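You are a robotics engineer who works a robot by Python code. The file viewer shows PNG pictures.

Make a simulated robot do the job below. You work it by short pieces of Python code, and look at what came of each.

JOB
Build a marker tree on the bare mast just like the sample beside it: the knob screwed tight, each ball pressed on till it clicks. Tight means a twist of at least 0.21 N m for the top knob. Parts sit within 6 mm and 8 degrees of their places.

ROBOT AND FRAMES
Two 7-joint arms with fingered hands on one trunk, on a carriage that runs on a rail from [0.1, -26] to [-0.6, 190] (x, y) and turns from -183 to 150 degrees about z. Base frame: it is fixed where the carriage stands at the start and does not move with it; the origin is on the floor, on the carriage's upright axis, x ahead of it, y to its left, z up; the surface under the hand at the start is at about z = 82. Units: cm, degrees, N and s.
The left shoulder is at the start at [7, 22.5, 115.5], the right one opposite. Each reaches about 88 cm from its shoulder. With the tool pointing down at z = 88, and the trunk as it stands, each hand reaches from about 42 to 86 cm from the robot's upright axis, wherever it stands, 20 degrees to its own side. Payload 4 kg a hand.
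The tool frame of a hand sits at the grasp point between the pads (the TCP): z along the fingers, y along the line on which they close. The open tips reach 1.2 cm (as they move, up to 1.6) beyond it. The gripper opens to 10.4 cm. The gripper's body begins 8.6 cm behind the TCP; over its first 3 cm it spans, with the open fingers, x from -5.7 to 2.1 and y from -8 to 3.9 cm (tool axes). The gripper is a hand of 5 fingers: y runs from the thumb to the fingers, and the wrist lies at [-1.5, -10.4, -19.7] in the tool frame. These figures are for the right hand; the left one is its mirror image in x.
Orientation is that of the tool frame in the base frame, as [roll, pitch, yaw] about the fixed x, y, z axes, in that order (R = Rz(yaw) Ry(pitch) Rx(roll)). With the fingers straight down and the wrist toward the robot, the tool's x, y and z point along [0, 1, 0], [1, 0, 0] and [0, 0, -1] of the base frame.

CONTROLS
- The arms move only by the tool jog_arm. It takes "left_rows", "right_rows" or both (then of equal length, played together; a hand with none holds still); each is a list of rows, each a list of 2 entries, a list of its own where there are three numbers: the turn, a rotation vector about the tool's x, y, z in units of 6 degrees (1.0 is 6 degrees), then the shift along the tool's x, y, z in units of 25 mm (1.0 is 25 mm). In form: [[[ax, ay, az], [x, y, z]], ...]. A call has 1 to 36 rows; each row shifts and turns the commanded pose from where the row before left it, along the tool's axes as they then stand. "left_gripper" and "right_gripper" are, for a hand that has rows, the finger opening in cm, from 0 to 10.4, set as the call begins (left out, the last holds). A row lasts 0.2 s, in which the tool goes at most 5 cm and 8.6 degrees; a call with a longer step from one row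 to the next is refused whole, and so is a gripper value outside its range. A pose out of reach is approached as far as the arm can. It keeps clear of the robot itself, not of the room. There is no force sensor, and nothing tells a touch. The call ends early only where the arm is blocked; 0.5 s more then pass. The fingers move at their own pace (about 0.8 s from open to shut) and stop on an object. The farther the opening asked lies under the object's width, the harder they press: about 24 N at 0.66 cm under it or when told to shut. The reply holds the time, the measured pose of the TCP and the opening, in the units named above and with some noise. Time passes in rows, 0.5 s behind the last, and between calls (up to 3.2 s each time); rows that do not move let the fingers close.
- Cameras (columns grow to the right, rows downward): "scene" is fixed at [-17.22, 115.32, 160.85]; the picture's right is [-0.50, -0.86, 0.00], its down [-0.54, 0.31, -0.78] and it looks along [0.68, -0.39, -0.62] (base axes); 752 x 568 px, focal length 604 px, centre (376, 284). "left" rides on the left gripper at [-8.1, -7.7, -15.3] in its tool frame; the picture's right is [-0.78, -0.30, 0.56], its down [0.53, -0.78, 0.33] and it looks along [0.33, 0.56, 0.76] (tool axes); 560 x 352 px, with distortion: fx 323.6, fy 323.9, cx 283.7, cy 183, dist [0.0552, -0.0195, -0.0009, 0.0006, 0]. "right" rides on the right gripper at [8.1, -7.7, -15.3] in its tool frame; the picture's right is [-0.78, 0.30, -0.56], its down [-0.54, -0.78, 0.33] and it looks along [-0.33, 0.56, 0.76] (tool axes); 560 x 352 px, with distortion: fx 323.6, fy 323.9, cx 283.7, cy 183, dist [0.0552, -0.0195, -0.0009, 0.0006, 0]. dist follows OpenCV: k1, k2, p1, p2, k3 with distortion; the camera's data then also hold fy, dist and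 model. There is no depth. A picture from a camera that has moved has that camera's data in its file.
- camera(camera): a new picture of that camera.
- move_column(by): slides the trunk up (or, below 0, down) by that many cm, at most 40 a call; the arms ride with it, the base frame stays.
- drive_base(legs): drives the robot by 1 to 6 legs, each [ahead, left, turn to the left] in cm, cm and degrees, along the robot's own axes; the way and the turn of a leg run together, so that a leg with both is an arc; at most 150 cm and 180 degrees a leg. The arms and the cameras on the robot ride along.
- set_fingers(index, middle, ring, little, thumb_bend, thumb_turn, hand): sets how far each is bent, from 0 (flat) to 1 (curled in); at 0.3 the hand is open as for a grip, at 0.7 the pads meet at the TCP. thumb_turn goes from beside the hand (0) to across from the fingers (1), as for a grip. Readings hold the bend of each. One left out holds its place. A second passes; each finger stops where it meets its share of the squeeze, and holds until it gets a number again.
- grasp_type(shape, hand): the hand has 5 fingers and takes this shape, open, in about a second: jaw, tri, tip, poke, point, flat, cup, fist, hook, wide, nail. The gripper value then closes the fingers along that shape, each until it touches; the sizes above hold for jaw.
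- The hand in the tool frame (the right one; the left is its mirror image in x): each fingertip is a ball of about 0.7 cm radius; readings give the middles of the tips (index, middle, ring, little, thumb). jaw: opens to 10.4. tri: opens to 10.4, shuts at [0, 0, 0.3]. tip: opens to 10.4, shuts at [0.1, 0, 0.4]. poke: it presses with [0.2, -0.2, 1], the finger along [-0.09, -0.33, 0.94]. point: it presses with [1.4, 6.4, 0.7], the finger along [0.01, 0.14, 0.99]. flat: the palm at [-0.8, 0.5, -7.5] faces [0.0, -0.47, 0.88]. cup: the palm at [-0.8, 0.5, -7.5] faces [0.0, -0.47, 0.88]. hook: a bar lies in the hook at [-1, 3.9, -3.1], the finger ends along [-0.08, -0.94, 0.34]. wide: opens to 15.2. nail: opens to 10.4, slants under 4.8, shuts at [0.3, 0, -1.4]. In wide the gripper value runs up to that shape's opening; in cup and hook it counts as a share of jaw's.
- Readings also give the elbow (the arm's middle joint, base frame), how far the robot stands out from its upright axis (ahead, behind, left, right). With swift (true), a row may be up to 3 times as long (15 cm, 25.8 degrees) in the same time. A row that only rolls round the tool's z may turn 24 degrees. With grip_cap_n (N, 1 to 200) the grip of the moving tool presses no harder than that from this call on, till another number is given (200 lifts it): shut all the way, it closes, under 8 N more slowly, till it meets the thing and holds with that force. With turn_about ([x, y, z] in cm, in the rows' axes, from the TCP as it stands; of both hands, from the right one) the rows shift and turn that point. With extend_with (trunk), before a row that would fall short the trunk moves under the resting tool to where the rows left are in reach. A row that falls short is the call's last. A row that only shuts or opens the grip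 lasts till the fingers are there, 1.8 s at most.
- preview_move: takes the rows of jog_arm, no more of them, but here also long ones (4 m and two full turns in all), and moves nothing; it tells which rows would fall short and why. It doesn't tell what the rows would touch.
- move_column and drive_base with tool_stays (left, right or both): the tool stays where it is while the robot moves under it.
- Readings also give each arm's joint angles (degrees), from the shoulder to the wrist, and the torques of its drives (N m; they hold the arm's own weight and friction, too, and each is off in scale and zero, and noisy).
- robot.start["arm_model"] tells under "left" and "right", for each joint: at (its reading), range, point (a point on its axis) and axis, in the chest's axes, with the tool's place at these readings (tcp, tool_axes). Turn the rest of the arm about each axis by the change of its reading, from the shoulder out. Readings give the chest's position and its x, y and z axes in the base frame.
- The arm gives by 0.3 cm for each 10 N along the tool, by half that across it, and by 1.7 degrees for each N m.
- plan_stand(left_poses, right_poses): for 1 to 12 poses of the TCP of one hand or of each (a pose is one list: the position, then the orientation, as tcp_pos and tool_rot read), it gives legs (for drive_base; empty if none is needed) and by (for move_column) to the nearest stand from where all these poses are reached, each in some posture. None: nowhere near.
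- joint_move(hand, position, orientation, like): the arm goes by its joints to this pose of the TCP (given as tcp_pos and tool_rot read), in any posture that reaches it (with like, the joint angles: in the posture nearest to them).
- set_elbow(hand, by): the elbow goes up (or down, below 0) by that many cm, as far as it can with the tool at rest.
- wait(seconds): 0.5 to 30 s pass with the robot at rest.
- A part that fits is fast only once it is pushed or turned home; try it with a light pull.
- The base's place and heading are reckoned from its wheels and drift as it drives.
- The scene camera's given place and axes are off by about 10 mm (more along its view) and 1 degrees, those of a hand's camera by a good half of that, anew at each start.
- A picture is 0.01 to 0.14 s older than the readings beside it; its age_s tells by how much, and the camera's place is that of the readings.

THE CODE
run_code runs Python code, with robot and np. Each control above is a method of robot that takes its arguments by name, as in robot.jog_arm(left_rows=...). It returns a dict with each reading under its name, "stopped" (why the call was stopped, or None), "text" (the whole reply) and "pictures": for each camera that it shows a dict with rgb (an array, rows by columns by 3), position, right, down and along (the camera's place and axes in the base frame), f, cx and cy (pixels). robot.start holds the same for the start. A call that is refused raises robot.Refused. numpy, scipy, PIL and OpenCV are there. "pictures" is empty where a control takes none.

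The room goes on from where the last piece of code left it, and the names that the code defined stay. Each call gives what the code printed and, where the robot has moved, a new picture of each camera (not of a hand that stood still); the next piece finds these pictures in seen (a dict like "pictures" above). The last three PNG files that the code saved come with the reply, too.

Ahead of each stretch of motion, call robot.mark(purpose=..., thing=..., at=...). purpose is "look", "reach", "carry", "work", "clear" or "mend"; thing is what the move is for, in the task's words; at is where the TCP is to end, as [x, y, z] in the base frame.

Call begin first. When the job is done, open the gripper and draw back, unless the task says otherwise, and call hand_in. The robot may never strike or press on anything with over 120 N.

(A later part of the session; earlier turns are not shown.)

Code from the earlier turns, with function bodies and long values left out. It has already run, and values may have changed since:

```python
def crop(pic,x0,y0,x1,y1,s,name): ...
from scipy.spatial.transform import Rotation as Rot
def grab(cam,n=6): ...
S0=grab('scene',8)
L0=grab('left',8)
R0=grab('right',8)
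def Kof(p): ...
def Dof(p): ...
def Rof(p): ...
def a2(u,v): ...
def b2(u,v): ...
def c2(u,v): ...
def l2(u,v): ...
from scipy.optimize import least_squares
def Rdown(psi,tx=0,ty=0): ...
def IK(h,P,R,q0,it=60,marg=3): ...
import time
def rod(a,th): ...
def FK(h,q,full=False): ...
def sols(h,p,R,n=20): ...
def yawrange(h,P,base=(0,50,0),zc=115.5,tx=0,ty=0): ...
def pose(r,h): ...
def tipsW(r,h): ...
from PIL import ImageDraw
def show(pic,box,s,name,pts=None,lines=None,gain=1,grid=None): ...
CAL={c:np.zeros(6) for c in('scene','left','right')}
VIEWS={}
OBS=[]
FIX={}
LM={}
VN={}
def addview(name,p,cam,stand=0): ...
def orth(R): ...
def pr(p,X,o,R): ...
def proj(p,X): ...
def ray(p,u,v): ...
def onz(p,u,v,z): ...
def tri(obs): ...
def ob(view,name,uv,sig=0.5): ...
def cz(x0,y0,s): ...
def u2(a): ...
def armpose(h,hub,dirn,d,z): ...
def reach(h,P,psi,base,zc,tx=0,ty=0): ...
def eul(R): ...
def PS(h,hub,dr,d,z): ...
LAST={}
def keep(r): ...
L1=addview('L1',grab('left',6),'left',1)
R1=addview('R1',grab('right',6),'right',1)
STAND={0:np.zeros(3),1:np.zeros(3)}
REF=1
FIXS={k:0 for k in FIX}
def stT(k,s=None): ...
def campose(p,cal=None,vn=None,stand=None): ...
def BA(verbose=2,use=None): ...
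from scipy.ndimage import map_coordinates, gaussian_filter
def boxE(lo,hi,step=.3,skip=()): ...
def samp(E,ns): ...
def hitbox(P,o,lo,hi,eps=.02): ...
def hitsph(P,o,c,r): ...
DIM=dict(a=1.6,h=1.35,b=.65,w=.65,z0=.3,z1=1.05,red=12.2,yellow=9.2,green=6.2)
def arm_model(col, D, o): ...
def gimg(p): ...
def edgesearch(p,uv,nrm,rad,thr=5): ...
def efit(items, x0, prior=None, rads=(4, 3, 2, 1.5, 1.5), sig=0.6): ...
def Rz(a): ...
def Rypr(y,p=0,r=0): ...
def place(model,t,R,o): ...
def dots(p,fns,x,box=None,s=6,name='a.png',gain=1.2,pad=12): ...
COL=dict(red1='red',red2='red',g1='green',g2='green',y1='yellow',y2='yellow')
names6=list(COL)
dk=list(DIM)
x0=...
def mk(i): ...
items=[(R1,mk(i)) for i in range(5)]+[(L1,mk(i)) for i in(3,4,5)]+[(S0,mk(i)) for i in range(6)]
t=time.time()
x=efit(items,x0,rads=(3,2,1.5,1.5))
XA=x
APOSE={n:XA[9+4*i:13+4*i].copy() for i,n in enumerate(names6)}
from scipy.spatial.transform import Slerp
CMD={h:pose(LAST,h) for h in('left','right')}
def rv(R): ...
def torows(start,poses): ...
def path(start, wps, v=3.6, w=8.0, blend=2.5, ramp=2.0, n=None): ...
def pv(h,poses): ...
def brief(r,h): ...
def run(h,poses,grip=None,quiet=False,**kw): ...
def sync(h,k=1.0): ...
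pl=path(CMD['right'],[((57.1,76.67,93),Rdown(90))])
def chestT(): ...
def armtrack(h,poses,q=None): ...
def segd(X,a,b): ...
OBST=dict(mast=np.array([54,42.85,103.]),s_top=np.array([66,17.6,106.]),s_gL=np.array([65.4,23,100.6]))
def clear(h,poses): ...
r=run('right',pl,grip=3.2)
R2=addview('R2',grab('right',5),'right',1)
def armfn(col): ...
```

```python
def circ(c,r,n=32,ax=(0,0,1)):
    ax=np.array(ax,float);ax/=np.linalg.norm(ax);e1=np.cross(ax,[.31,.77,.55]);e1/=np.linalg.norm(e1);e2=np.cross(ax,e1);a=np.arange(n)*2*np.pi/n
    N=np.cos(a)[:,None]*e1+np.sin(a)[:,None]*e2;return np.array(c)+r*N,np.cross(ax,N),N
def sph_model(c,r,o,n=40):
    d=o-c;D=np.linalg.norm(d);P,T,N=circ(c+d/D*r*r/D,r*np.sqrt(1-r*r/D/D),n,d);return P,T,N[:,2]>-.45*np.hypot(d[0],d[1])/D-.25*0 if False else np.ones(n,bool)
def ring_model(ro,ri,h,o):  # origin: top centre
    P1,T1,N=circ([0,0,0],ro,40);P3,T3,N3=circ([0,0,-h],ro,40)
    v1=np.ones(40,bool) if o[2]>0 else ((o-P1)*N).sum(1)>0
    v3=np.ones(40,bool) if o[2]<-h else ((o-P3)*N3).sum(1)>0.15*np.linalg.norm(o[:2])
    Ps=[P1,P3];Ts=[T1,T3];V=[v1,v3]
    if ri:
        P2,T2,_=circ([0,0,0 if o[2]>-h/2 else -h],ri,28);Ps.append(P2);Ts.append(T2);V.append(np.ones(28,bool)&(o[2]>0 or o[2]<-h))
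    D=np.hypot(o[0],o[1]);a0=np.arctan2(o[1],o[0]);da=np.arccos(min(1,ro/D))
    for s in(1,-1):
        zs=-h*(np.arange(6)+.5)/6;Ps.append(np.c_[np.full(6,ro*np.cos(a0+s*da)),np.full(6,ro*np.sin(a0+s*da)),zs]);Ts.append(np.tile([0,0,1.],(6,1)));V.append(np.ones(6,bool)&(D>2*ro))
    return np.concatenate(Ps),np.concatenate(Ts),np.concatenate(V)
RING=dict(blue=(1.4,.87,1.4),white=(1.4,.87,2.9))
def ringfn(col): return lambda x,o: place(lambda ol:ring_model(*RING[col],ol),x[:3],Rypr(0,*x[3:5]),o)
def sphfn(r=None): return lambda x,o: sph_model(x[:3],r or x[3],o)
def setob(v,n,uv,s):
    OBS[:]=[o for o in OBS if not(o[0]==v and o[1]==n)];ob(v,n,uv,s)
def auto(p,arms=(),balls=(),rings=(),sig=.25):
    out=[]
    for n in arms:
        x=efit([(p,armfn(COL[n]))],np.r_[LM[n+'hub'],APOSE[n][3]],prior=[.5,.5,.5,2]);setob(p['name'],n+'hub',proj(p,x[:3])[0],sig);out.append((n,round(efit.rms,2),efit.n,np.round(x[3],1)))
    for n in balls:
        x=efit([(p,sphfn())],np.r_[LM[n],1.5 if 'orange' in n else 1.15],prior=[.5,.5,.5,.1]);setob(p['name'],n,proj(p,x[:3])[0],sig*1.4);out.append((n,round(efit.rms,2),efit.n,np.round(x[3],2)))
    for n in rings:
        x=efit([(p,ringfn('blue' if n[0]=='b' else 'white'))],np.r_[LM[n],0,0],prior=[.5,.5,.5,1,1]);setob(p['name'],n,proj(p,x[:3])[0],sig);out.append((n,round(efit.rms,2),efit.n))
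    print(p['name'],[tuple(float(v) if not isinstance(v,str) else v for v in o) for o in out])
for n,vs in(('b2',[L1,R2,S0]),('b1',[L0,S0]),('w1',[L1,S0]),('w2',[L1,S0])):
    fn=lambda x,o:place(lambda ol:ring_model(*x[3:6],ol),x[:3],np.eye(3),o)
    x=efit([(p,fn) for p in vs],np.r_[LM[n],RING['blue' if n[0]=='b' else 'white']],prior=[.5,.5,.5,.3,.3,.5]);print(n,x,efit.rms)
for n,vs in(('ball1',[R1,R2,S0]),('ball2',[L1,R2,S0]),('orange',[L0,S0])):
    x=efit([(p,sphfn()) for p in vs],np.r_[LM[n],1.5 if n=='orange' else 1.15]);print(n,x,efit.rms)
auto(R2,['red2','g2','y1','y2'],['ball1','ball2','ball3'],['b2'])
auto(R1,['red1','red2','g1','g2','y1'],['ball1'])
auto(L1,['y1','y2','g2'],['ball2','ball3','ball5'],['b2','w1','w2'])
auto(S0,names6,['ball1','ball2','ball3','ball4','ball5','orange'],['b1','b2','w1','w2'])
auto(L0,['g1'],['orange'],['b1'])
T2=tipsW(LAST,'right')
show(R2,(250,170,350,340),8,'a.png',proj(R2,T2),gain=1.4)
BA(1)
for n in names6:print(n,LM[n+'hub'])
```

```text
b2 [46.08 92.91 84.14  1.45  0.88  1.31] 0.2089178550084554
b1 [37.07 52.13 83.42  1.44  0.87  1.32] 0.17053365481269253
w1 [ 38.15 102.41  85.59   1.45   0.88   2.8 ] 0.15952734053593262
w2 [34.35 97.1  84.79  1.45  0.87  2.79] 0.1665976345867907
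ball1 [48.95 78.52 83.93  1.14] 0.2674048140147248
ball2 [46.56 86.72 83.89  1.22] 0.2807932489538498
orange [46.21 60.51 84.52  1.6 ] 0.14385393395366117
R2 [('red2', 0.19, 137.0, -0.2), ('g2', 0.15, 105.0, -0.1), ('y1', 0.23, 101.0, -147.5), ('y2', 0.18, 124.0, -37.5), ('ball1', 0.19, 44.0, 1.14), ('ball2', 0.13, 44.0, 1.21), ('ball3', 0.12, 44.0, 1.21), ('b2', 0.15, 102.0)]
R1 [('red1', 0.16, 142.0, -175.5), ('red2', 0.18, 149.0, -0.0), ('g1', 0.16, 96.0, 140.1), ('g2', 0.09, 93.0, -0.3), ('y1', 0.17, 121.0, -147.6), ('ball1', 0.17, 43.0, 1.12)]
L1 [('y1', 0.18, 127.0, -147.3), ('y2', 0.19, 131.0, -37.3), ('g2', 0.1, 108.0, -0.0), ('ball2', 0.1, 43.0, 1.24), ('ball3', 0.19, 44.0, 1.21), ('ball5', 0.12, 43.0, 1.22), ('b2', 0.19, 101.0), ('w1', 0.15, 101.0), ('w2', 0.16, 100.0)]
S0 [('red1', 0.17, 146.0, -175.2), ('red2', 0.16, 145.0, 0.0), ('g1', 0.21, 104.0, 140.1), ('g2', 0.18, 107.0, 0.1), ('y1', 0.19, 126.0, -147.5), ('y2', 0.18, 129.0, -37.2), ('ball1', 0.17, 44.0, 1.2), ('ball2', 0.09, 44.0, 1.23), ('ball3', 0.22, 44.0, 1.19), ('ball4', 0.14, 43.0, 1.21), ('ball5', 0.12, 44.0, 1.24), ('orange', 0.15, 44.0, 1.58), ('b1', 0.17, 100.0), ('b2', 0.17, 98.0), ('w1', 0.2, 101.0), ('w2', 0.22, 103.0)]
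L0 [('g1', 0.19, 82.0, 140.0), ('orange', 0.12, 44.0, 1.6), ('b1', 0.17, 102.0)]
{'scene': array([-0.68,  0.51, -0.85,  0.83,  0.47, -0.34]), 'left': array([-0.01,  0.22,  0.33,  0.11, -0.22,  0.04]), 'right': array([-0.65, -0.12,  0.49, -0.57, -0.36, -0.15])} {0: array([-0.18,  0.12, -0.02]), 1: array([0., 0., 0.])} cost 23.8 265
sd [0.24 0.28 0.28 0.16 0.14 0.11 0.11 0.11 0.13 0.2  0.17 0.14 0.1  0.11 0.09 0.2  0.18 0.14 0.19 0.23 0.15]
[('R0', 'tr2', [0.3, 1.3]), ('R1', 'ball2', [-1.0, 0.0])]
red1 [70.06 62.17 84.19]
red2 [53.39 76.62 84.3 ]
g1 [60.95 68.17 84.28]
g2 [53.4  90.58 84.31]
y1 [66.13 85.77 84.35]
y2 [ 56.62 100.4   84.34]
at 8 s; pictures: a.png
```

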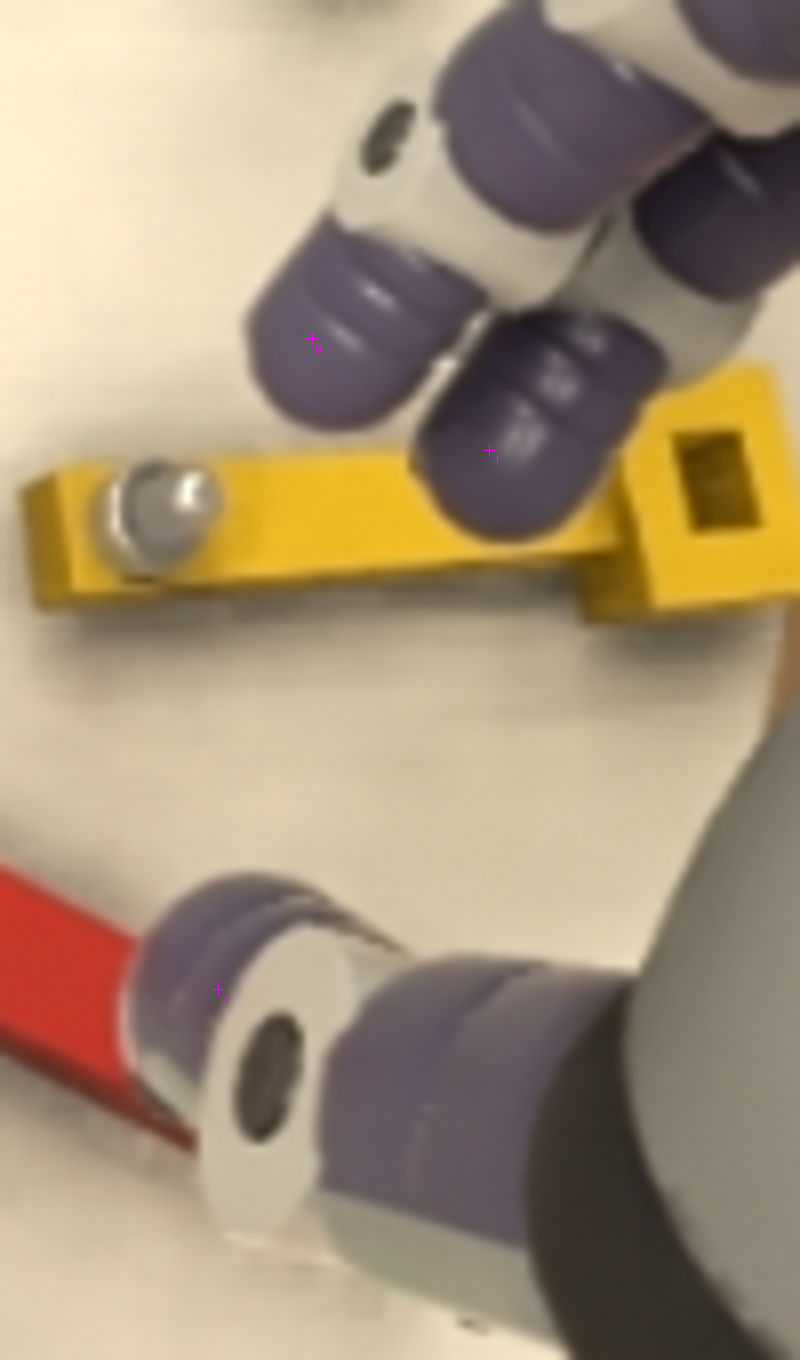

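```python
for i in range(5): FIX['tr%d_2'%i]=T2[i];FIXS['tr%d_2'%i]=1
f=cz(250,170,8)
for n,q in(('tr0_2',(340,341)),('tr1_2',(507,449))): ob('R2',n,f(*q),1.0)
OBS[:]=[o for o in OBS if not(o[0]=='R1' and o[1]=='ball2')]
ZG=[['red2hub','g1hub','g2hub','y1hub','y2hub','b2'],['bc0','bc1','bc2','s_c1'],['ball1','ball2','ball3','ball4'],['m1','m2','m4']]
import inspect
def BA(verbose=2,use=None):
    O=[o for o in OBS if use is None or o[0] in use]
    cnt={}
    for o in O: cnt[o[1]]=cnt.get(o[1],0)+1
    names=sorted(n for n in cnt if n not in FIX and cnt[n]>1)
    O=[o for o in O if o[1] in FIX or o[1] in names]
    vs=sorted({o[0] for o in O if VIEWS[o[0]]['cam']!='scene'}); ss=[k for k in STAND if k!=REF]
    for n in names:
        if n not in LM: LM[n]=tri([(VIEWS[o[0]],*o[2]) for o in O if o[1]==n])[0]
    i1=18+3*len(ss);i2=i1+6*len(vs);ni={n:i for i,n in enumerate(names)}
    x0=np.r_[CAL['scene'],CAL['left'],CAL['right'],np.array([STAND[k] for k in ss]).ravel(),np.array([VN.get(v,np.zeros(6)) for v in vs]).ravel(),np.array([LM[n] for n in names]).ravel()]
    byv={}
    for o in O: byv.setdefault(o[0],[]).append(o)
    UV={v:(np.array([o[2] for o in os_]),np.array([o[3] for o in os_])[:,None]) for v,os_ in byv.items()}
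    zg=[[ni[n] for n in g if n in ni] for g in ZG];cache={}
    def res(x,det=False):
        cal=dict(scene=x[:6],left=x[6:12],right=x[12:18]);S=dict(zip(ss,x[18:i1].reshape(-1,3)));S[REF]=np.zeros(3)
        vn=x[i1:i2].reshape(-1,6);XX=x[i2:].reshape(-1,3);X=dict(zip(names,XX))
        TT={k:stT(k,S[k]) for k in S}
        for n in FIX: A,b=TT[FIXS[n]];X[n]=A@FIX[n]+b
        r=[cal['scene']/[1,1,1.5,1,1,1],cal['left']/.5,cal['right']/.5,(x[18:i1].reshape(-1,3)/[.3,1,.4]).ravel(),(vn/np.array([.05,.05,.05,.08,.08,.08])).ravel()]+[(XX[g,2]-XX[g,2].mean())/.03 for g in zg if g];D=[]
        for v,os_ in byv.items():
            p=VIEWS[v];Xs=np.array([X[o[1]] for o in os_]);vv=vn[vs.index(v)] if v in vs else np.zeros(6)
            key=np.r_[Xs.ravel(),cal[p['cam']],vv,S[p['stand']]].tobytes()
            if key not in cache:
                if len(cache)>20000:cache.clear()
                cache[key]=pr(p,Xs,*campose(p,cal[p['cam']],vv,S[p['stand']]))-UV[v][0]
            e=cache[key];r.append((e/UV[v][1]).ravel())
            if det:D+=[(v,o[1],ee) for o,ee in zip(os_,e)]
        return D if det else np.concatenate(r)
    s=least_squares(res,x0,loss='soft_l1',f_scale=2.0,max_nfev=15,ftol=1e-4);x=s.x
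    CAL.update(scene=x[:6],left=x[6:12],right=x[12:18]);LM.update(zip(names,x[i2:].reshape(-1,3)));STAND.update(zip(ss,x[18:i1].reshape(-1,3)));VN.update(zip(vs,x[i1:i2].reshape(-1,6)))
    sd=np.sqrt(np.diag(np.linalg.inv(s.jac.T@s.jac)));BA.sd={n:sd[i2+3*i:][:3] for i,n in enumerate(names)}
    if verbose:
        print(CAL,STAND,'cost',round(s.cost,1),len(s.fun));print('sd',sd[:i1])
        if verbose>1:
            for i,n in enumerate(names):print(n,LM[n],sd[i2+3*i:][:3])
        print([(a,b,np.round(c,1).tolist()) for a,b,c in res(x,True) if np.abs(c).max()>1.0])
BA(1)
for n in ('red2hub','b1','w2','bc1','mtop'):print(n,LM[n],BA.sd[n])
sync('right',.7)
G=LM['red2hub']+3.8*u2(0)
r=run('right',path(CMD['right'],[((G[0],G[1],86),Rdown(90)),((G[0],G[1],84.45),Rdown(90),.3)]))
R3=addview('R3',grab('right',5),'right',1)
x=efit([(R3,armfn('red'))],np.r_[LM['red2hub'],0],prior=[.5,.5,.5,2]);print(x,efit.sd,efit.rms)
dots(R3,[armfn('red')],x,box=(150,120,400,350),name='a.png')
```

```text
{'scene': array([-0.73,  0.59, -1.09,  0.81,  0.44, -0.32]), 'left': array([ 0.  ,  0.25,  0.31,  0.12, -0.19, -0.  ]), 'right': array([-0.64, -0.1 ,  0.5 , -0.56, -0.3 , -0.19])} {0: array([-0.18, -0.02,  0.03]), 1: array([0., 0., 0.])} cost 20.7 284
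sd [0.23 0.22 0.25 0.12 0.13 0.1  0.1  0.1  0.12 0.17 0.14 0.14 0.08 0.09 0.08 0.17 0.15 0.12 0.19 0.21 0.14]
[('R0', 'tr2', [0.4, 1.1])]
red2hub [53.38 76.6  84.22] [0.05 0.05 0.1 ]
b1 [37.16 52.09 83.38] [0.1  0.11 0.12]
w2 [34.42 97.1  84.8 ] [0.09 0.09 0.16]
bc1 [47.24 50.42 83.3 ] [0.13 0.12 0.13]
mtop [ 54.02  42.81 103.03] [0.17 0.13 0.11]
right t 10.0 stopped None pos [57.25 76.68 84.4 ] err [ 0.07  0.08 -0.05] roterr [-0.3 -0.2 -0.1] open 3.14
  tips [[0.82, 2.22, 0.38], [-0.95, 2.29, 0.44], [-2.52, -0.66, -5.58], [-3.6, -0.82, -6.24], [-0.01, -2.37, 0.29]] bend [0.58, 0.58, 0.95, 0.96, 0.58, 1.0]
  q [72.6, 7.6, -80.6, 64.7, 94.3, -59.0, -40.7] tq [18.01, -2.21, 7.23, 1.94, 0.33, 0.73, -0.11] elbow [39.23, 40.7, 105.34] chest [-0.28, 65.76, 115.31]
[53.57 76.64 84.18 -0.05] [0.02 0.03 0.06 0.14] 0.1671421271095519
at 10 s; pictures: scene, right, a.png
```

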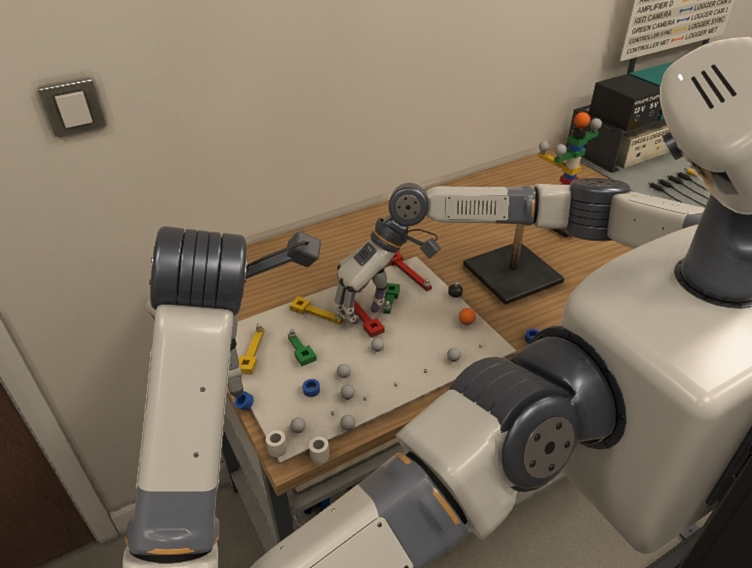

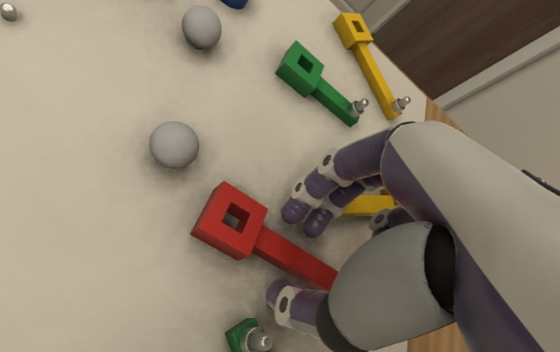

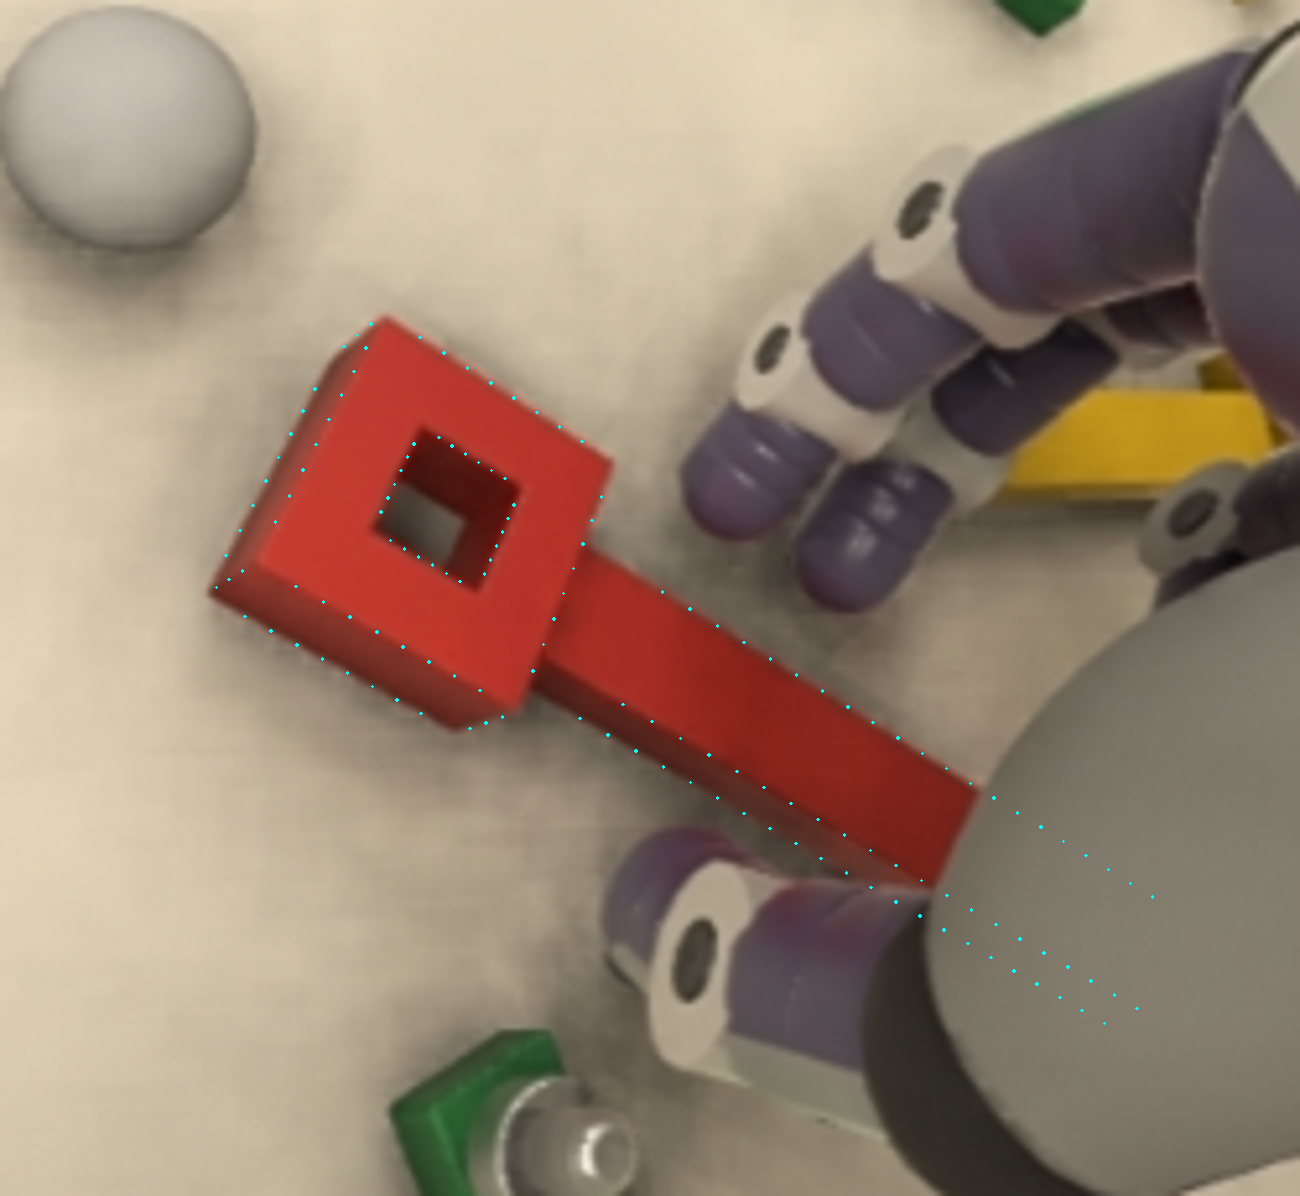

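```python
fn=lambda x,o: place(lambda ol:arm_model('red',dict(DIM,**dict(zip(['a','h','b','w','z1'],x[4:]))),ol),x[:3],Rz(x[3]),o)
xx=efit([(R3,fn)],np.r_[x,1.5,1.32,.62,.69,.9],prior=[.3,.3,.02,1,.1,.1,.1,.1,.1],rads=(2,1.5,1.5));print(xx)
auto(R3,['red2','g2','y2'],['ball1','ball2'])
BA(1);print(LM['red2hub'],VN['R3'],VN['R2'])
zm=LM['red2hub'][2]-1.32;print('mat',zm)
p0,Rc=CMD['right']
Pg=np.array([p0[0],p0[1],zm+1.2])
r=run('right',[(Pg+[0,0,.1],Rc),(Pg,Rc)])
r=run('right',[(Pg,Rc)],grip=0)
R4=addview('R4',grab('right',4),'right',1)
x=efit([(R4,armfn('red'))],np.r_[LM['red2hub'],0,0,0],prior=[.5,.5,.5,3,3,5]);print(x,efit.sd,efit.rms)
dots(R4,[armfn('red')],x,box=(150,120,400,350),name='a.png')
```

```text
[53.57 76.64 84.18 -0.03  1.5   1.33  0.64  0.68  0.91]
R3 [('red2', 0.17, 122.0, -0.0), ('g2', 0.12, 108.0, 0.1), ('y2', 0.18, 126.0, -37.5), ('ball1', 0.12, 44.0, 1.21), ('ball2', 0.11, 40.0, 1.2)]
{'scene': array([-0.76,  0.61, -1.02,  0.79,  0.43, -0.35]), 'left': array([ 0.  ,  0.25,  0.35,  0.07, -0.19, -0.01]), 'right': array([-0.7 , -0.16,  0.51, -0.49, -0.36, -0.17])} {0: array([-0.2 ,  0.02,  0.02]), 1: array([0., 0., 0.])} cost 25.7 300
sd [0.23 0.21 0.23 0.12 0.13 0.1  0.1  0.1  0.12 0.17 0.14 0.14 0.07 0.07 0.08 0.16 0.13 0.12 0.19 0.21 0.14]
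[('R0', 'tr1', [1.1, -0.4]), ('R0', 'tr2', [0.7, 1.4]), ('R2', 'tr0_2', [-1.0, -0.1])]
[53.4  76.61 84.24] [-0.07  0.01 -0.03  0.04 -0.04 -0.03] [-0.01 -0.03 -0.    0.02 -0.02  0.01]
mat 82.91740572676581
right t 10.7 stopped None pos [57.27 76.6  84.05] err [ 0.09 -0.   -0.07] roterr [-0.3 -0.2 -0.1] open 3.14
  tips [[0.82, 2.22, 0.38], [-0.95, 2.29, 0.44], [-2.52, -0.66, -5.58], [-3.6, -0.82, -6.24], [-0.01, -2.37, 0.29]] bend [0.58, 0.58, 0.95, 0.96, 0.58, 1.0]
  q [72.2, 7.5, -80.7, 64.5, 94.1, -58.8, -41.0] tq [17.96, -2.25, 7.58, 1.92, 0.33, 0.75, -0.11] elbow [39.5, 41.05, 105.33] chest [-0.28, 65.75, 115.31]
right t 12.5 stopped None pos [57.26 76.6  84.04] err [ 0.08 -0.   -0.08] roterr [-0.3 -0.2 -0.1] open 0.88
  tips [[0.68, 1.09, 0.4], [-0.73, 1.01, 0.3], [-2.34, -0.72, -6.07], [-3.5, -0.8, -6.68], [-0.03, -1.2, 0.07]] bend [0.67, 0.68, 0.99, 1.0, 0.65, 1.0]
  q [72.2, 7.5, -80.7, 64.5, 94.2, -58.8, -41.0] tq [18.32, -1.89, 7.33, 1.97, 0.4, 0.61, -0.07] elbow [39.5, 41.05, 105.33] chest [-0.28, 65.75, 115.31]
[53.42 76.71 84.18 -2.24 -0.64 -2.51] [0.02 0.03 0.06 0.39 0.69 0.64] 0.16276344525349687
at 12 s; pictures: scene, right, a.png
```

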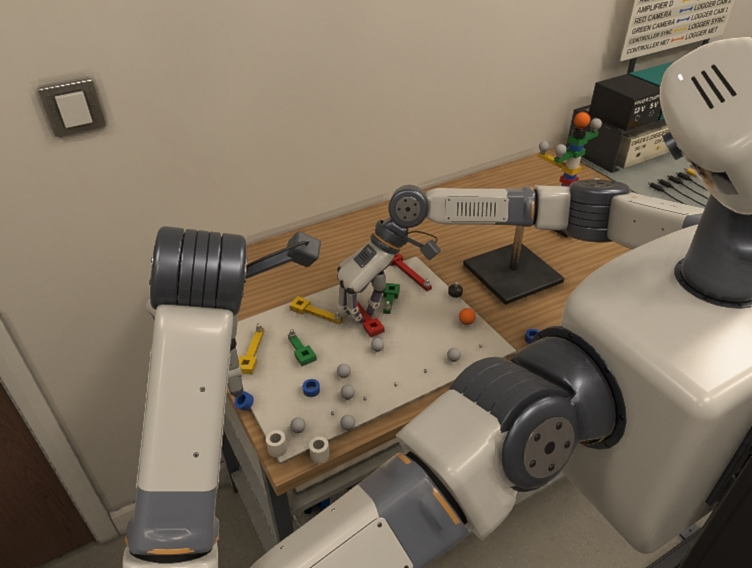

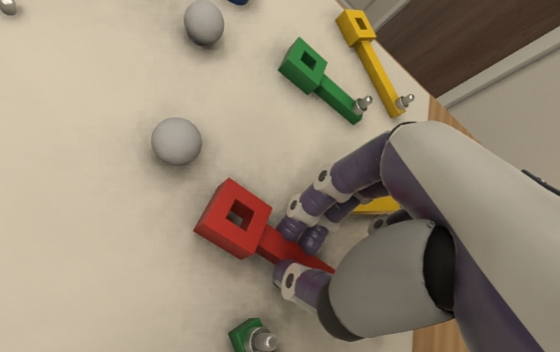

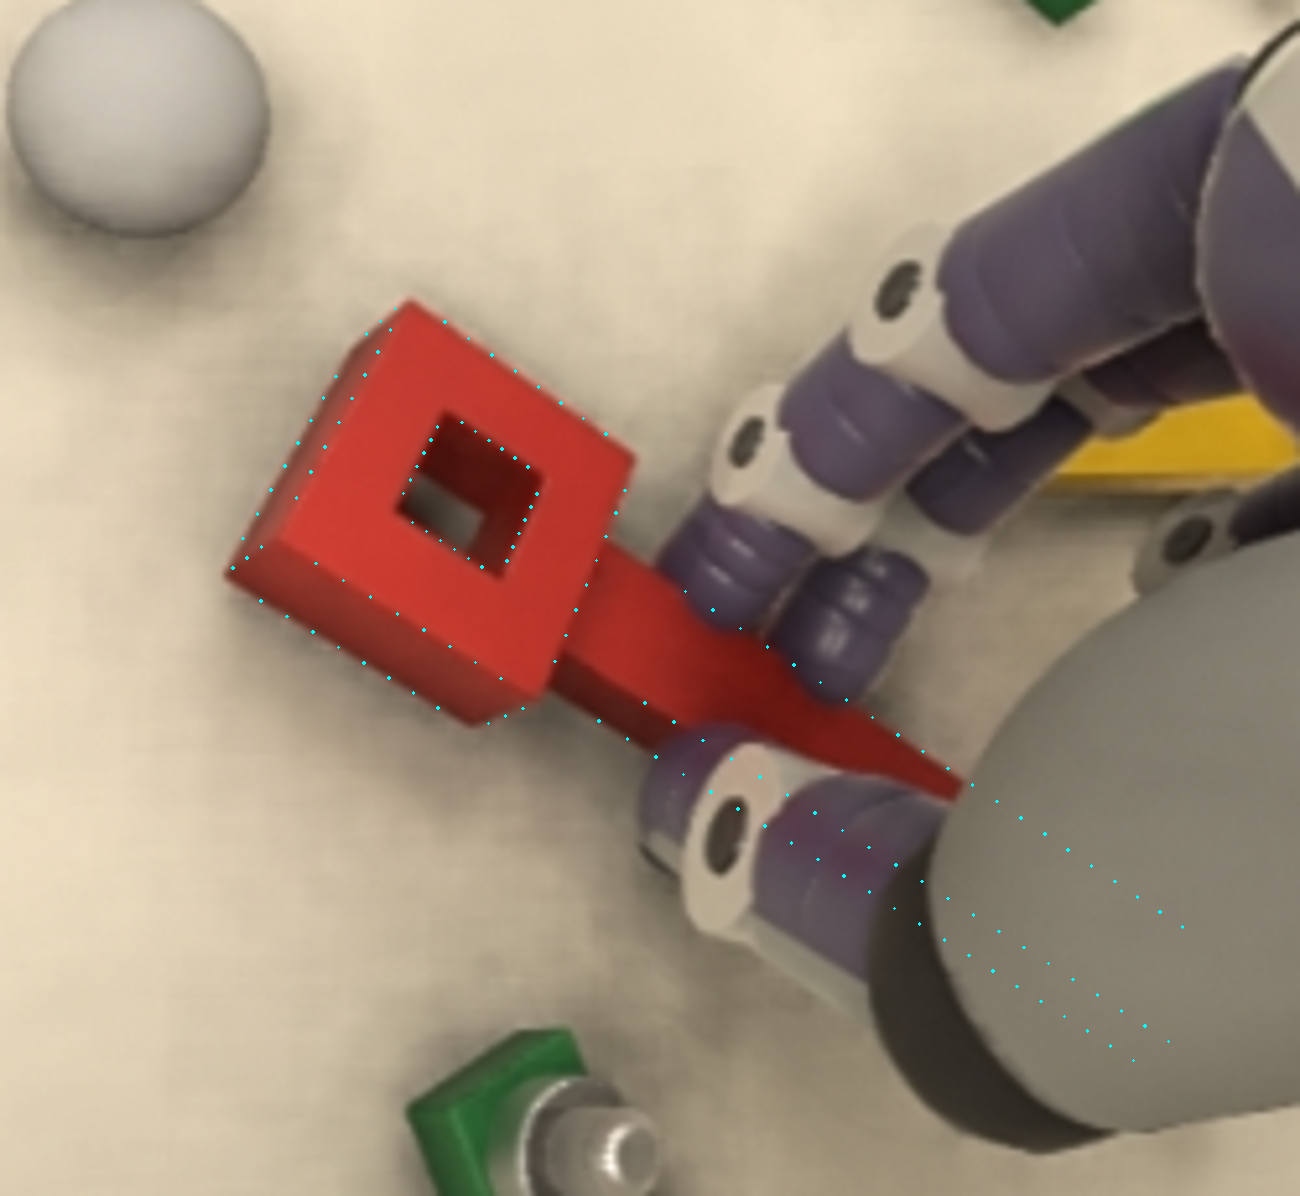

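```python
DIM.update(a=1.5,h=1.33,b=.64,w=.68,z1=.9)
def toolpose(p,h):
    # tool pose consistent with this picture's camera data (nominal mount)
    o=np.array(p['position'],float);R=orth(Rof(p));Rt=R.T@MOUNT[h][1];return o-Rt@MOUNT[h][0],Rt
MOUNT={}
for h in('left','right'):
    p_,R_=pose(robot.start,h);pic=robot.start['pictures'][h];MOUNT[h]=(R_.T@(np.array(pic['position'])-p_),orth(Rof(pic))@R_)
print(MOUNT)
def tview(p):
    # same picture, expressed in the tool frame
    h=p['cam'];q={k:v for k,v in p.items() if k not in('name','R0')};q['position']=MOUNT[h][0];q['right'],q['down'],q['along']=MOUNT[h][1];q['stand']=REF;return q
F0=dict(right=np.diag([-1.,1,-1]),left=np.diag([1.,-1,-1]))
def inhand(p,col,x0,prior=(.5,.5,.5,6,6,10),rads=(6,4,3,2,1.5,1.5),name='a.png'):
    h=p['cam'];q=tview(p);fn=lambda x,o: place(lambda ol:arm_model(col,DIM,ol),x[:3],F0[h]@Rypr(*x[3:]),o)
    x=efit([(q,fn)],x0,prior=prior,rads=rads);print('in hand',x,'sd',efit.sd,'rms',round(efit.rms,2),efit.n)
    if name:dots(q,[fn],x,box=(150,120,410,350),name=name,s=4)
    return x
xh=inhand(R4,'red',[3.8,0,-.15,0,0,0],name=None)
robot.mark(purpose='carry',thing='first red arm',at=[53.8,39,84.6])
p0,Rc=CMD['right']
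r=run('right',path(CMD['right'],[(p0+[0,0,4],Rc,.5)]))
R5=addview('R5',grab('right',4),'right',1)
xh=inhand(R5,'red',xh)
```

```text
{'left': (array([ -8.19,  -7.77, -15.31]), array([[-0.78, -0.3 ,  0.56],
       [ 0.53, -0.78,  0.33],
       [ 0.34,  0.55,  0.76]])), 'right': (array([  8.27,  -7.56, -15.32]), array([[-0.77,  0.3 , -0.56],
       [-0.54, -0.78,  0.33],
       [-0.33,  0.56,  0.76]]))}
in hand [ 4.    0.15 -0.2  -2.15 -0.46 -2.43] sd [0.02 0.03 0.05 0.35 0.63 0.61] rms 0.13 105
right t 13.9 stopped None pos [57.3  76.54 88.03] err [ 0.12 -0.06 -0.09] roterr [-0.3 -0.2 -0.1] open 0.84
  tips [[0.86, 1.12, 0.44], [-0.73, 1.01, 0.3], [-2.46, -0.54, -6.72], [-3.76, -0.62, -7.06], [-0.03, -1.2, 0.07]] bend [0.67, 0.68, 1.0, 1.0, 0.65, 1.0]
  q [75.3, 8.2, -78.9, 66.9, 94.6, -61.9, -38.1] tq [18.77, -1.57, 8.0, 2.11, 0.32, 0.6, -0.05] elbow [39.72, 40.5, 107.21] chest [-0.28, 65.76, 115.31]
in hand [ 4.01  0.05 -0.14 -0.5  -0.83 -2.69] sd [0.02 0.03 0.05 0.4  0.74 0.73] rms 0.13 106
at 14 s; pictures: scene, right, a.png
```

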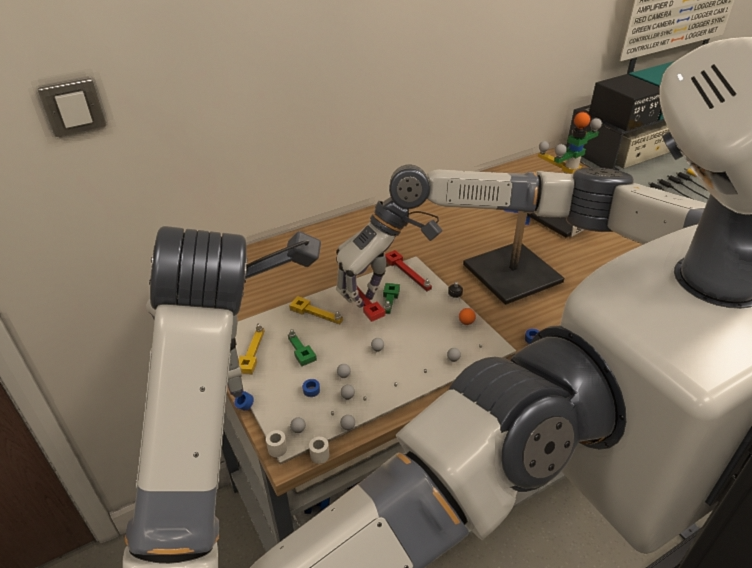

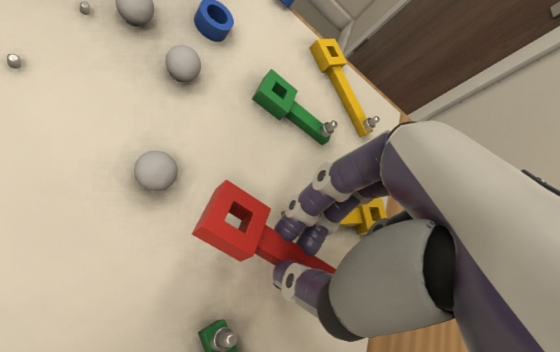

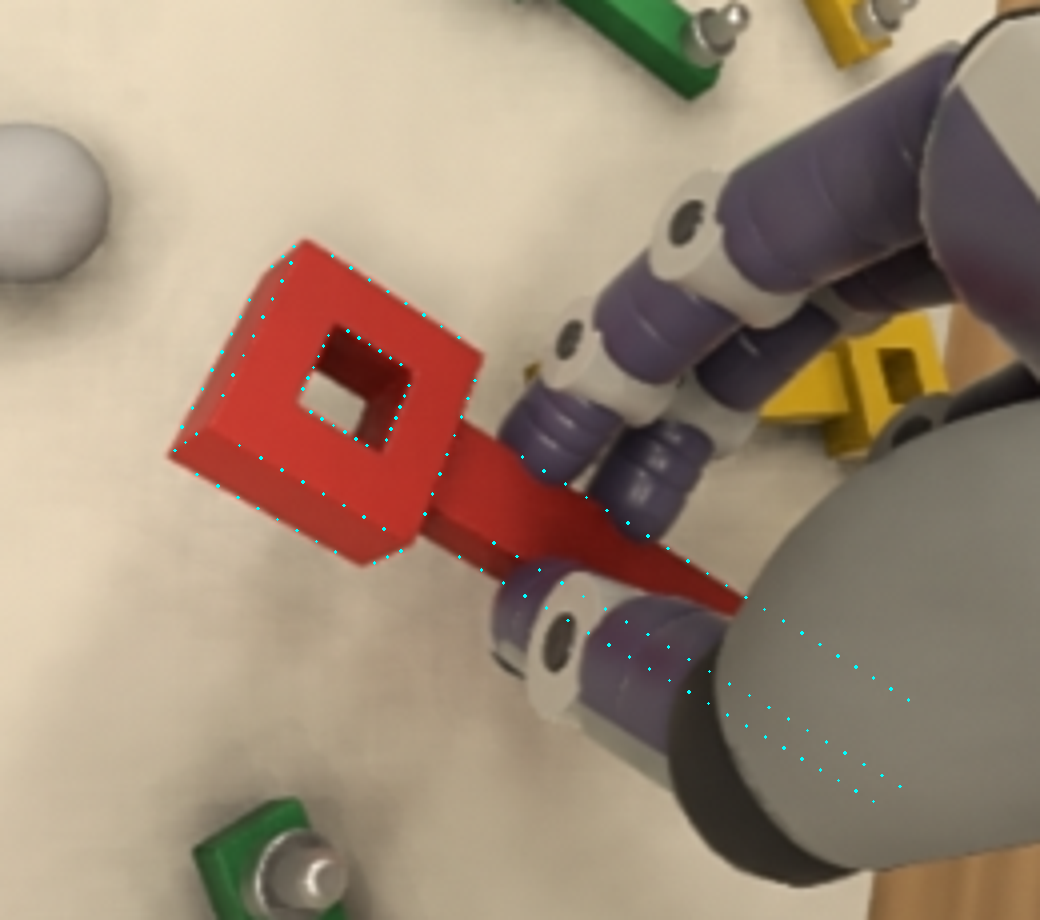

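```python
p_,R_=pose(LAST,'right');print(R_.T@(R5['position']-p_),LAST['right_tool_rot'],R5['position'],seen['right']['position'])
Mn=orth(np.array([[-0.78,0.30,-0.56],[-0.54,-0.78,0.33],[-0.33,0.56,0.76]]))
for v in (R0,R1,R2,R3,R4,R5):
    Rt=orth(Rof(v)).T@MOUNT['right'][1];print(v['name'],v['position']-Rt@[8.1,-7.7,-15.3],eul(Rt))
print(np.round(MOUNT['right'][1],4),np.round(MOUNT['left'][1],4))
MD=dict(B=7.3,t=1.3,m=.6,H=18.2,rs=.35,Hs=19.7)
def mast_model(D,o,ztop=0,base=True):  # origin: centre of base top
    B,t,m,H,rs,Hs=[D[k] for k in('B','t','m','H','rs','Hs')]
    B1=([-B,-B,-t],[B,B,0]);B2=([-m,-m,ztop],[m,m,H])
    E=boxE(*B1);ns=[20]*8+[2]*4;E+=boxE(*B2)[8:];ns+=[30]*4
    P,T=samp(E,ns);vis=~(hitbox(P,o,*B1)|hitbox(P,o,*B2))
    if not base: vis[:168]=False
    Pc,Tc,vc=ring_model(rs,0,Hs-H-.3,o-[0,0,Hs]);vc[40:80]=False;vc[:40]&=(np.arange(40)%3==0)
    return np.r_[P,Pc+[0,0,Hs]],np.r_[T,Tc],np.r_[vis,vc]
mk_=list(MD)
fn=lambda x,o:place(lambda ol:mast_model(dict(zip(mk_,x[4:])),ol),x[:3],Rz(x[3]),o)
x=efit([(L0,fn),(S0,fn)],[54.1,42.8,83.3,-2.5]+[MD[k] for k in mk_],prior=[.5,.5,.3,2,.5,.3,.1,.01,.1,.5],rads=(3,2,1.5,1.5));print(x,efit.sd,efit.rms)
dots(L0,[fn],x,name='a.png',s=7);dots(S0,[fn],x,name='b.png',s=8)
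show(L0,(250,85,300,130),20,'c.png')
XM=x
```

```text
[  8.12  -7.58 -15.23] [-179.7, 0.2, 179.9] [ 49.11  69.05 103.27] [ 49.11  69.05 103.27]
R0 [ 51.66   7.07 114.72] [179.9  -0.2  89.8]
R1 [ 51.3   73.04 114.58] [179.94  -0.17  89.85]
R2 [56.97 76.78 92.92] [179.88  -0.32 179.94]
R3 [57.37 76.68 84.42] [-179.8    -0.02  179.82]
R4 [57.27 76.71 83.97] [-179.77    0.11  179.95]
R5 [57.26 76.65 87.95] [-179.73    0.12  179.84]
[[-0.77  0.3  -0.56]
 [-0.54 -0.78  0.33]
 [-0.33  0.56  0.76]] [[-0.78 -0.3   0.56]
 [ 0.53 -0.78  0.33]
 [ 0.34  0.55  0.76]]
[54.04 42.81 83.57 -2.44  7.43  1.09  0.59 18.2   0.04 19.21] [0.02 0.01 0.03 0.17 0.01 0.05 0.01 0.01 0.03 0.05] 0.1650815395141367
at 14 s; pictures: a.png, b.png, c.png
```

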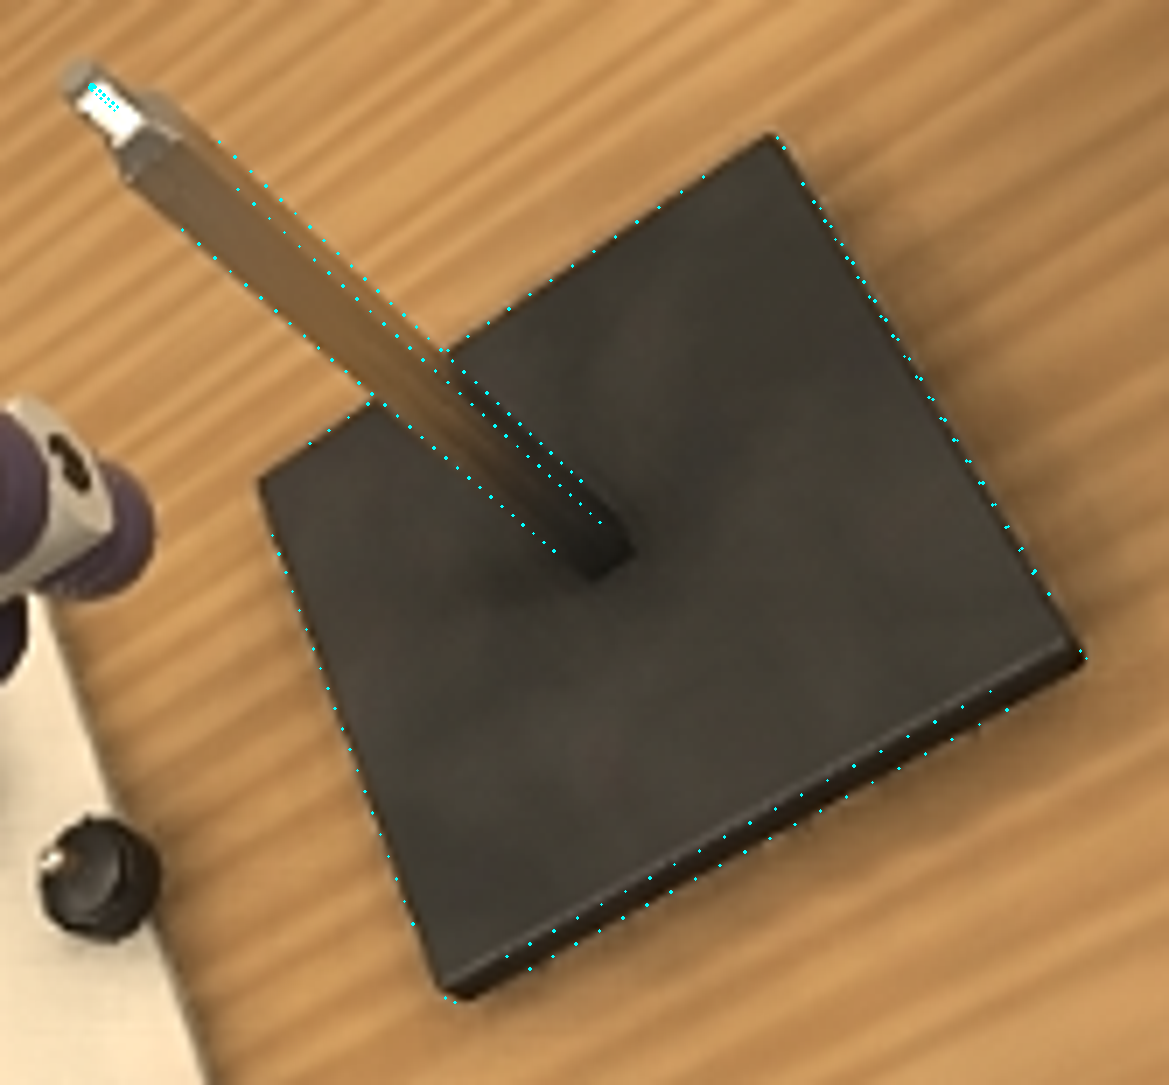

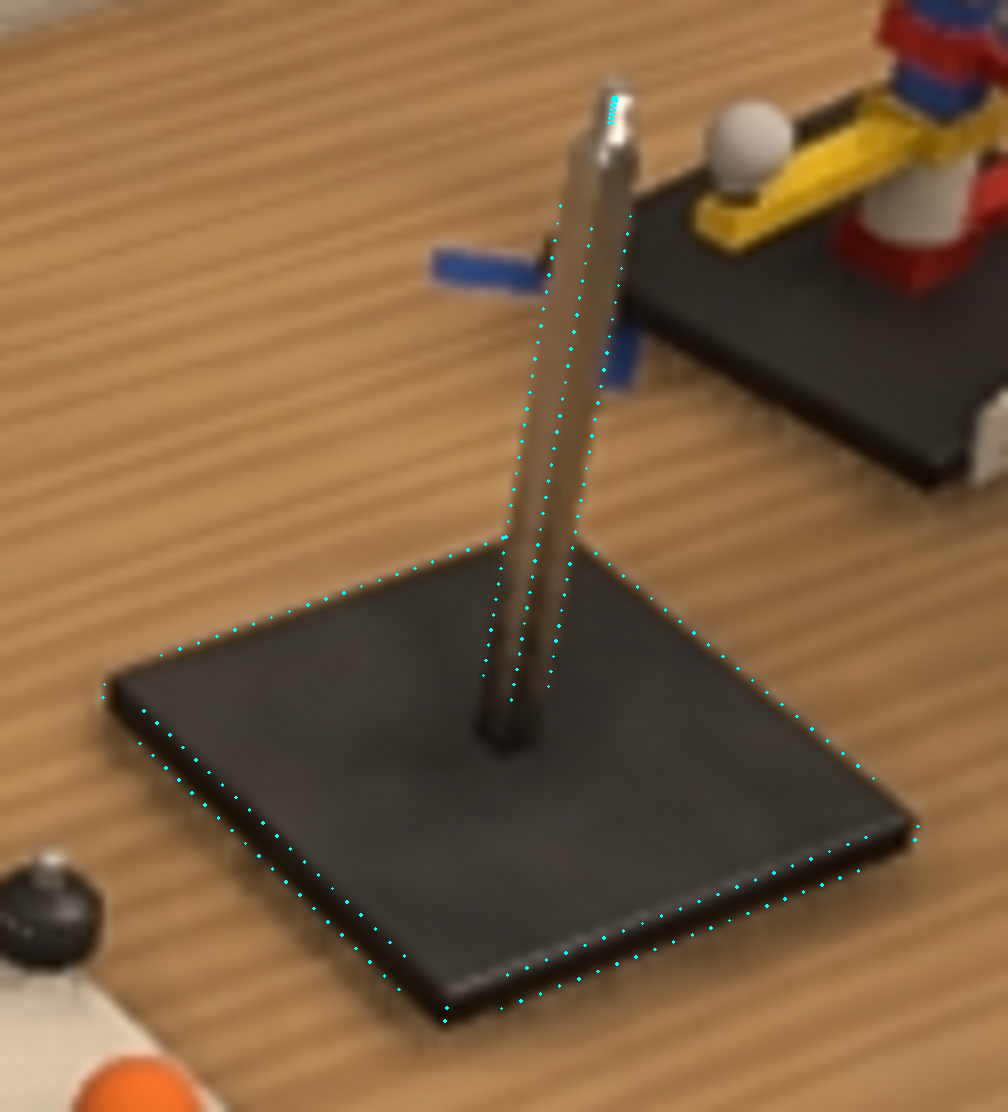

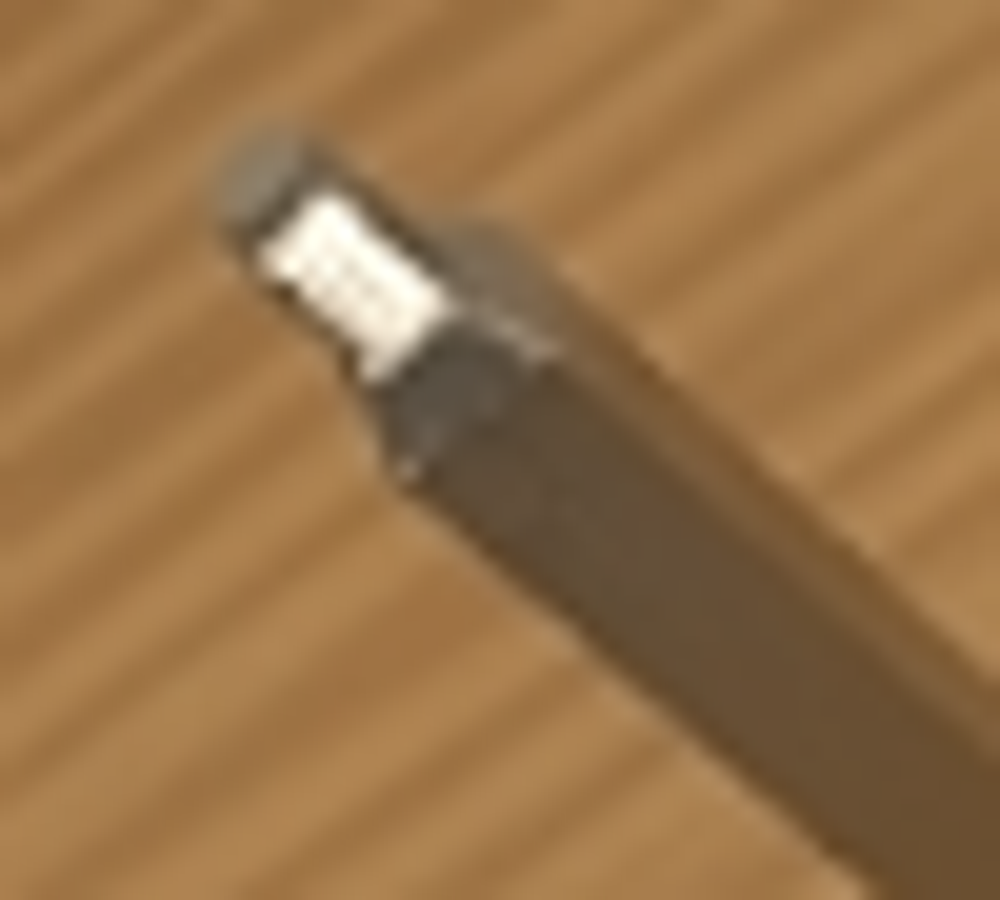

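```python
MOUNT['right']=(np.array([8.13,-7.66,-15.27]),MOUNT['right'][1]);MOUNT['left']=(np.array([-8.13,-7.68,-15.28]),MOUNT['left'][1])
xh=inhand(R5,'red',xh,rads=(3,2,1.5,1.5),name=None)
MAST=np.array([54.04,42.81,83.4,-2.44])
def toolfor(h,xh,hubtop,dirn):
    Rp=F0[h]@Rypr(*xh[3:6]);Rt=Rz(dirn)@Rp.T;return np.array(hubtop)-Rt@xh[:3],Rt
Pt,Rt=toolfor('right',xh,[MAST[0],MAST[1],108.3],MAST[3]-90)
pl=path(CMD['right'],[((57,73,101),Rdown(75)),((Pt[0],52,108.3),Rdown(15)),(Pt,Rt)],v=3.4,w=7.5,ramp=3)
clear('right',pl);pv('right',pl)
r=run('right',pl)
R6=addview('R6',grab('right',6),'right',1)
xh=inhand(R6,'red',xh,name=None)
MD.update(B=7.45,t=1.2,m=.6,H=18.0,rs=.38,Hs=19.6)
def mastfn(ztop=0,base=True):
    def fn(x,o):
        P,T,v=place(lambda ol:mast_model(MD,ol,ztop,base),x[:3],Rz(x[3]),o);v[288:]=False;return P,T,v
    return fn
dots(R6,[mastfn()],MAST,box=(120,120,420,352),name='a.png',gain=1.4)
```

```text
in hand [ 3.87 -0.05 -0.08 -0.51 -0.84 -2.69] sd [0.02 0.03 0.05 0.4  0.74 0.73] rms 0.13 106
arm axis clearance {'mast': np.float64(11.0), 's_top': np.float64(32.0), 's_gL': np.float64(30.9)} allok True q end [ 99.  64. -78. 116.  70. -82.  55.] elbow [ 23.24  13.62 118.25]
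19 every row is in reach
right fingertips at the last pose, as now bent (base frame): [[55.2, 39.7, 107.9], [55.2, 38.1, 107.9], [53.2, 36.4, 114.7], [53.0, 35.2, 115.1], [52.9, 39.0, 107.9]]
right t 18.0 stopped None pos [ 54.09  38.98 108.11] err [ 0.12  0.04 -0.05] roterr [-0.02 -0.    0.09] open 0.84
  tips [[0.86, 1.12, 0.44], [-0.73, 1.01, 0.3], [-2.46, -0.54, -6.72], [-3.76, -0.62, -7.06], [-0.03, -1.2, 0.07]] bend [0.67, 0.68, 1.0, 1.0, 0.65, 1.0]
  q [97.6, 64.0, -77.4, 116.4, 69.8, -81.9, 54.3] tq [11.3, -1.51, 8.2, -1.24, -0.69, 0.55, -0.07] elbow [23.37, 13.46, 118.27] chest [-0.29, 65.79, 115.71]
in hand [ 3.86 -0.06 -0.1  -0.41 -0.71 -2.66] sd [0.02 0.03 0.05 0.33 0.61 0.72] rms 0.1 106
at 18 s; pictures: scene, right, a.png
```

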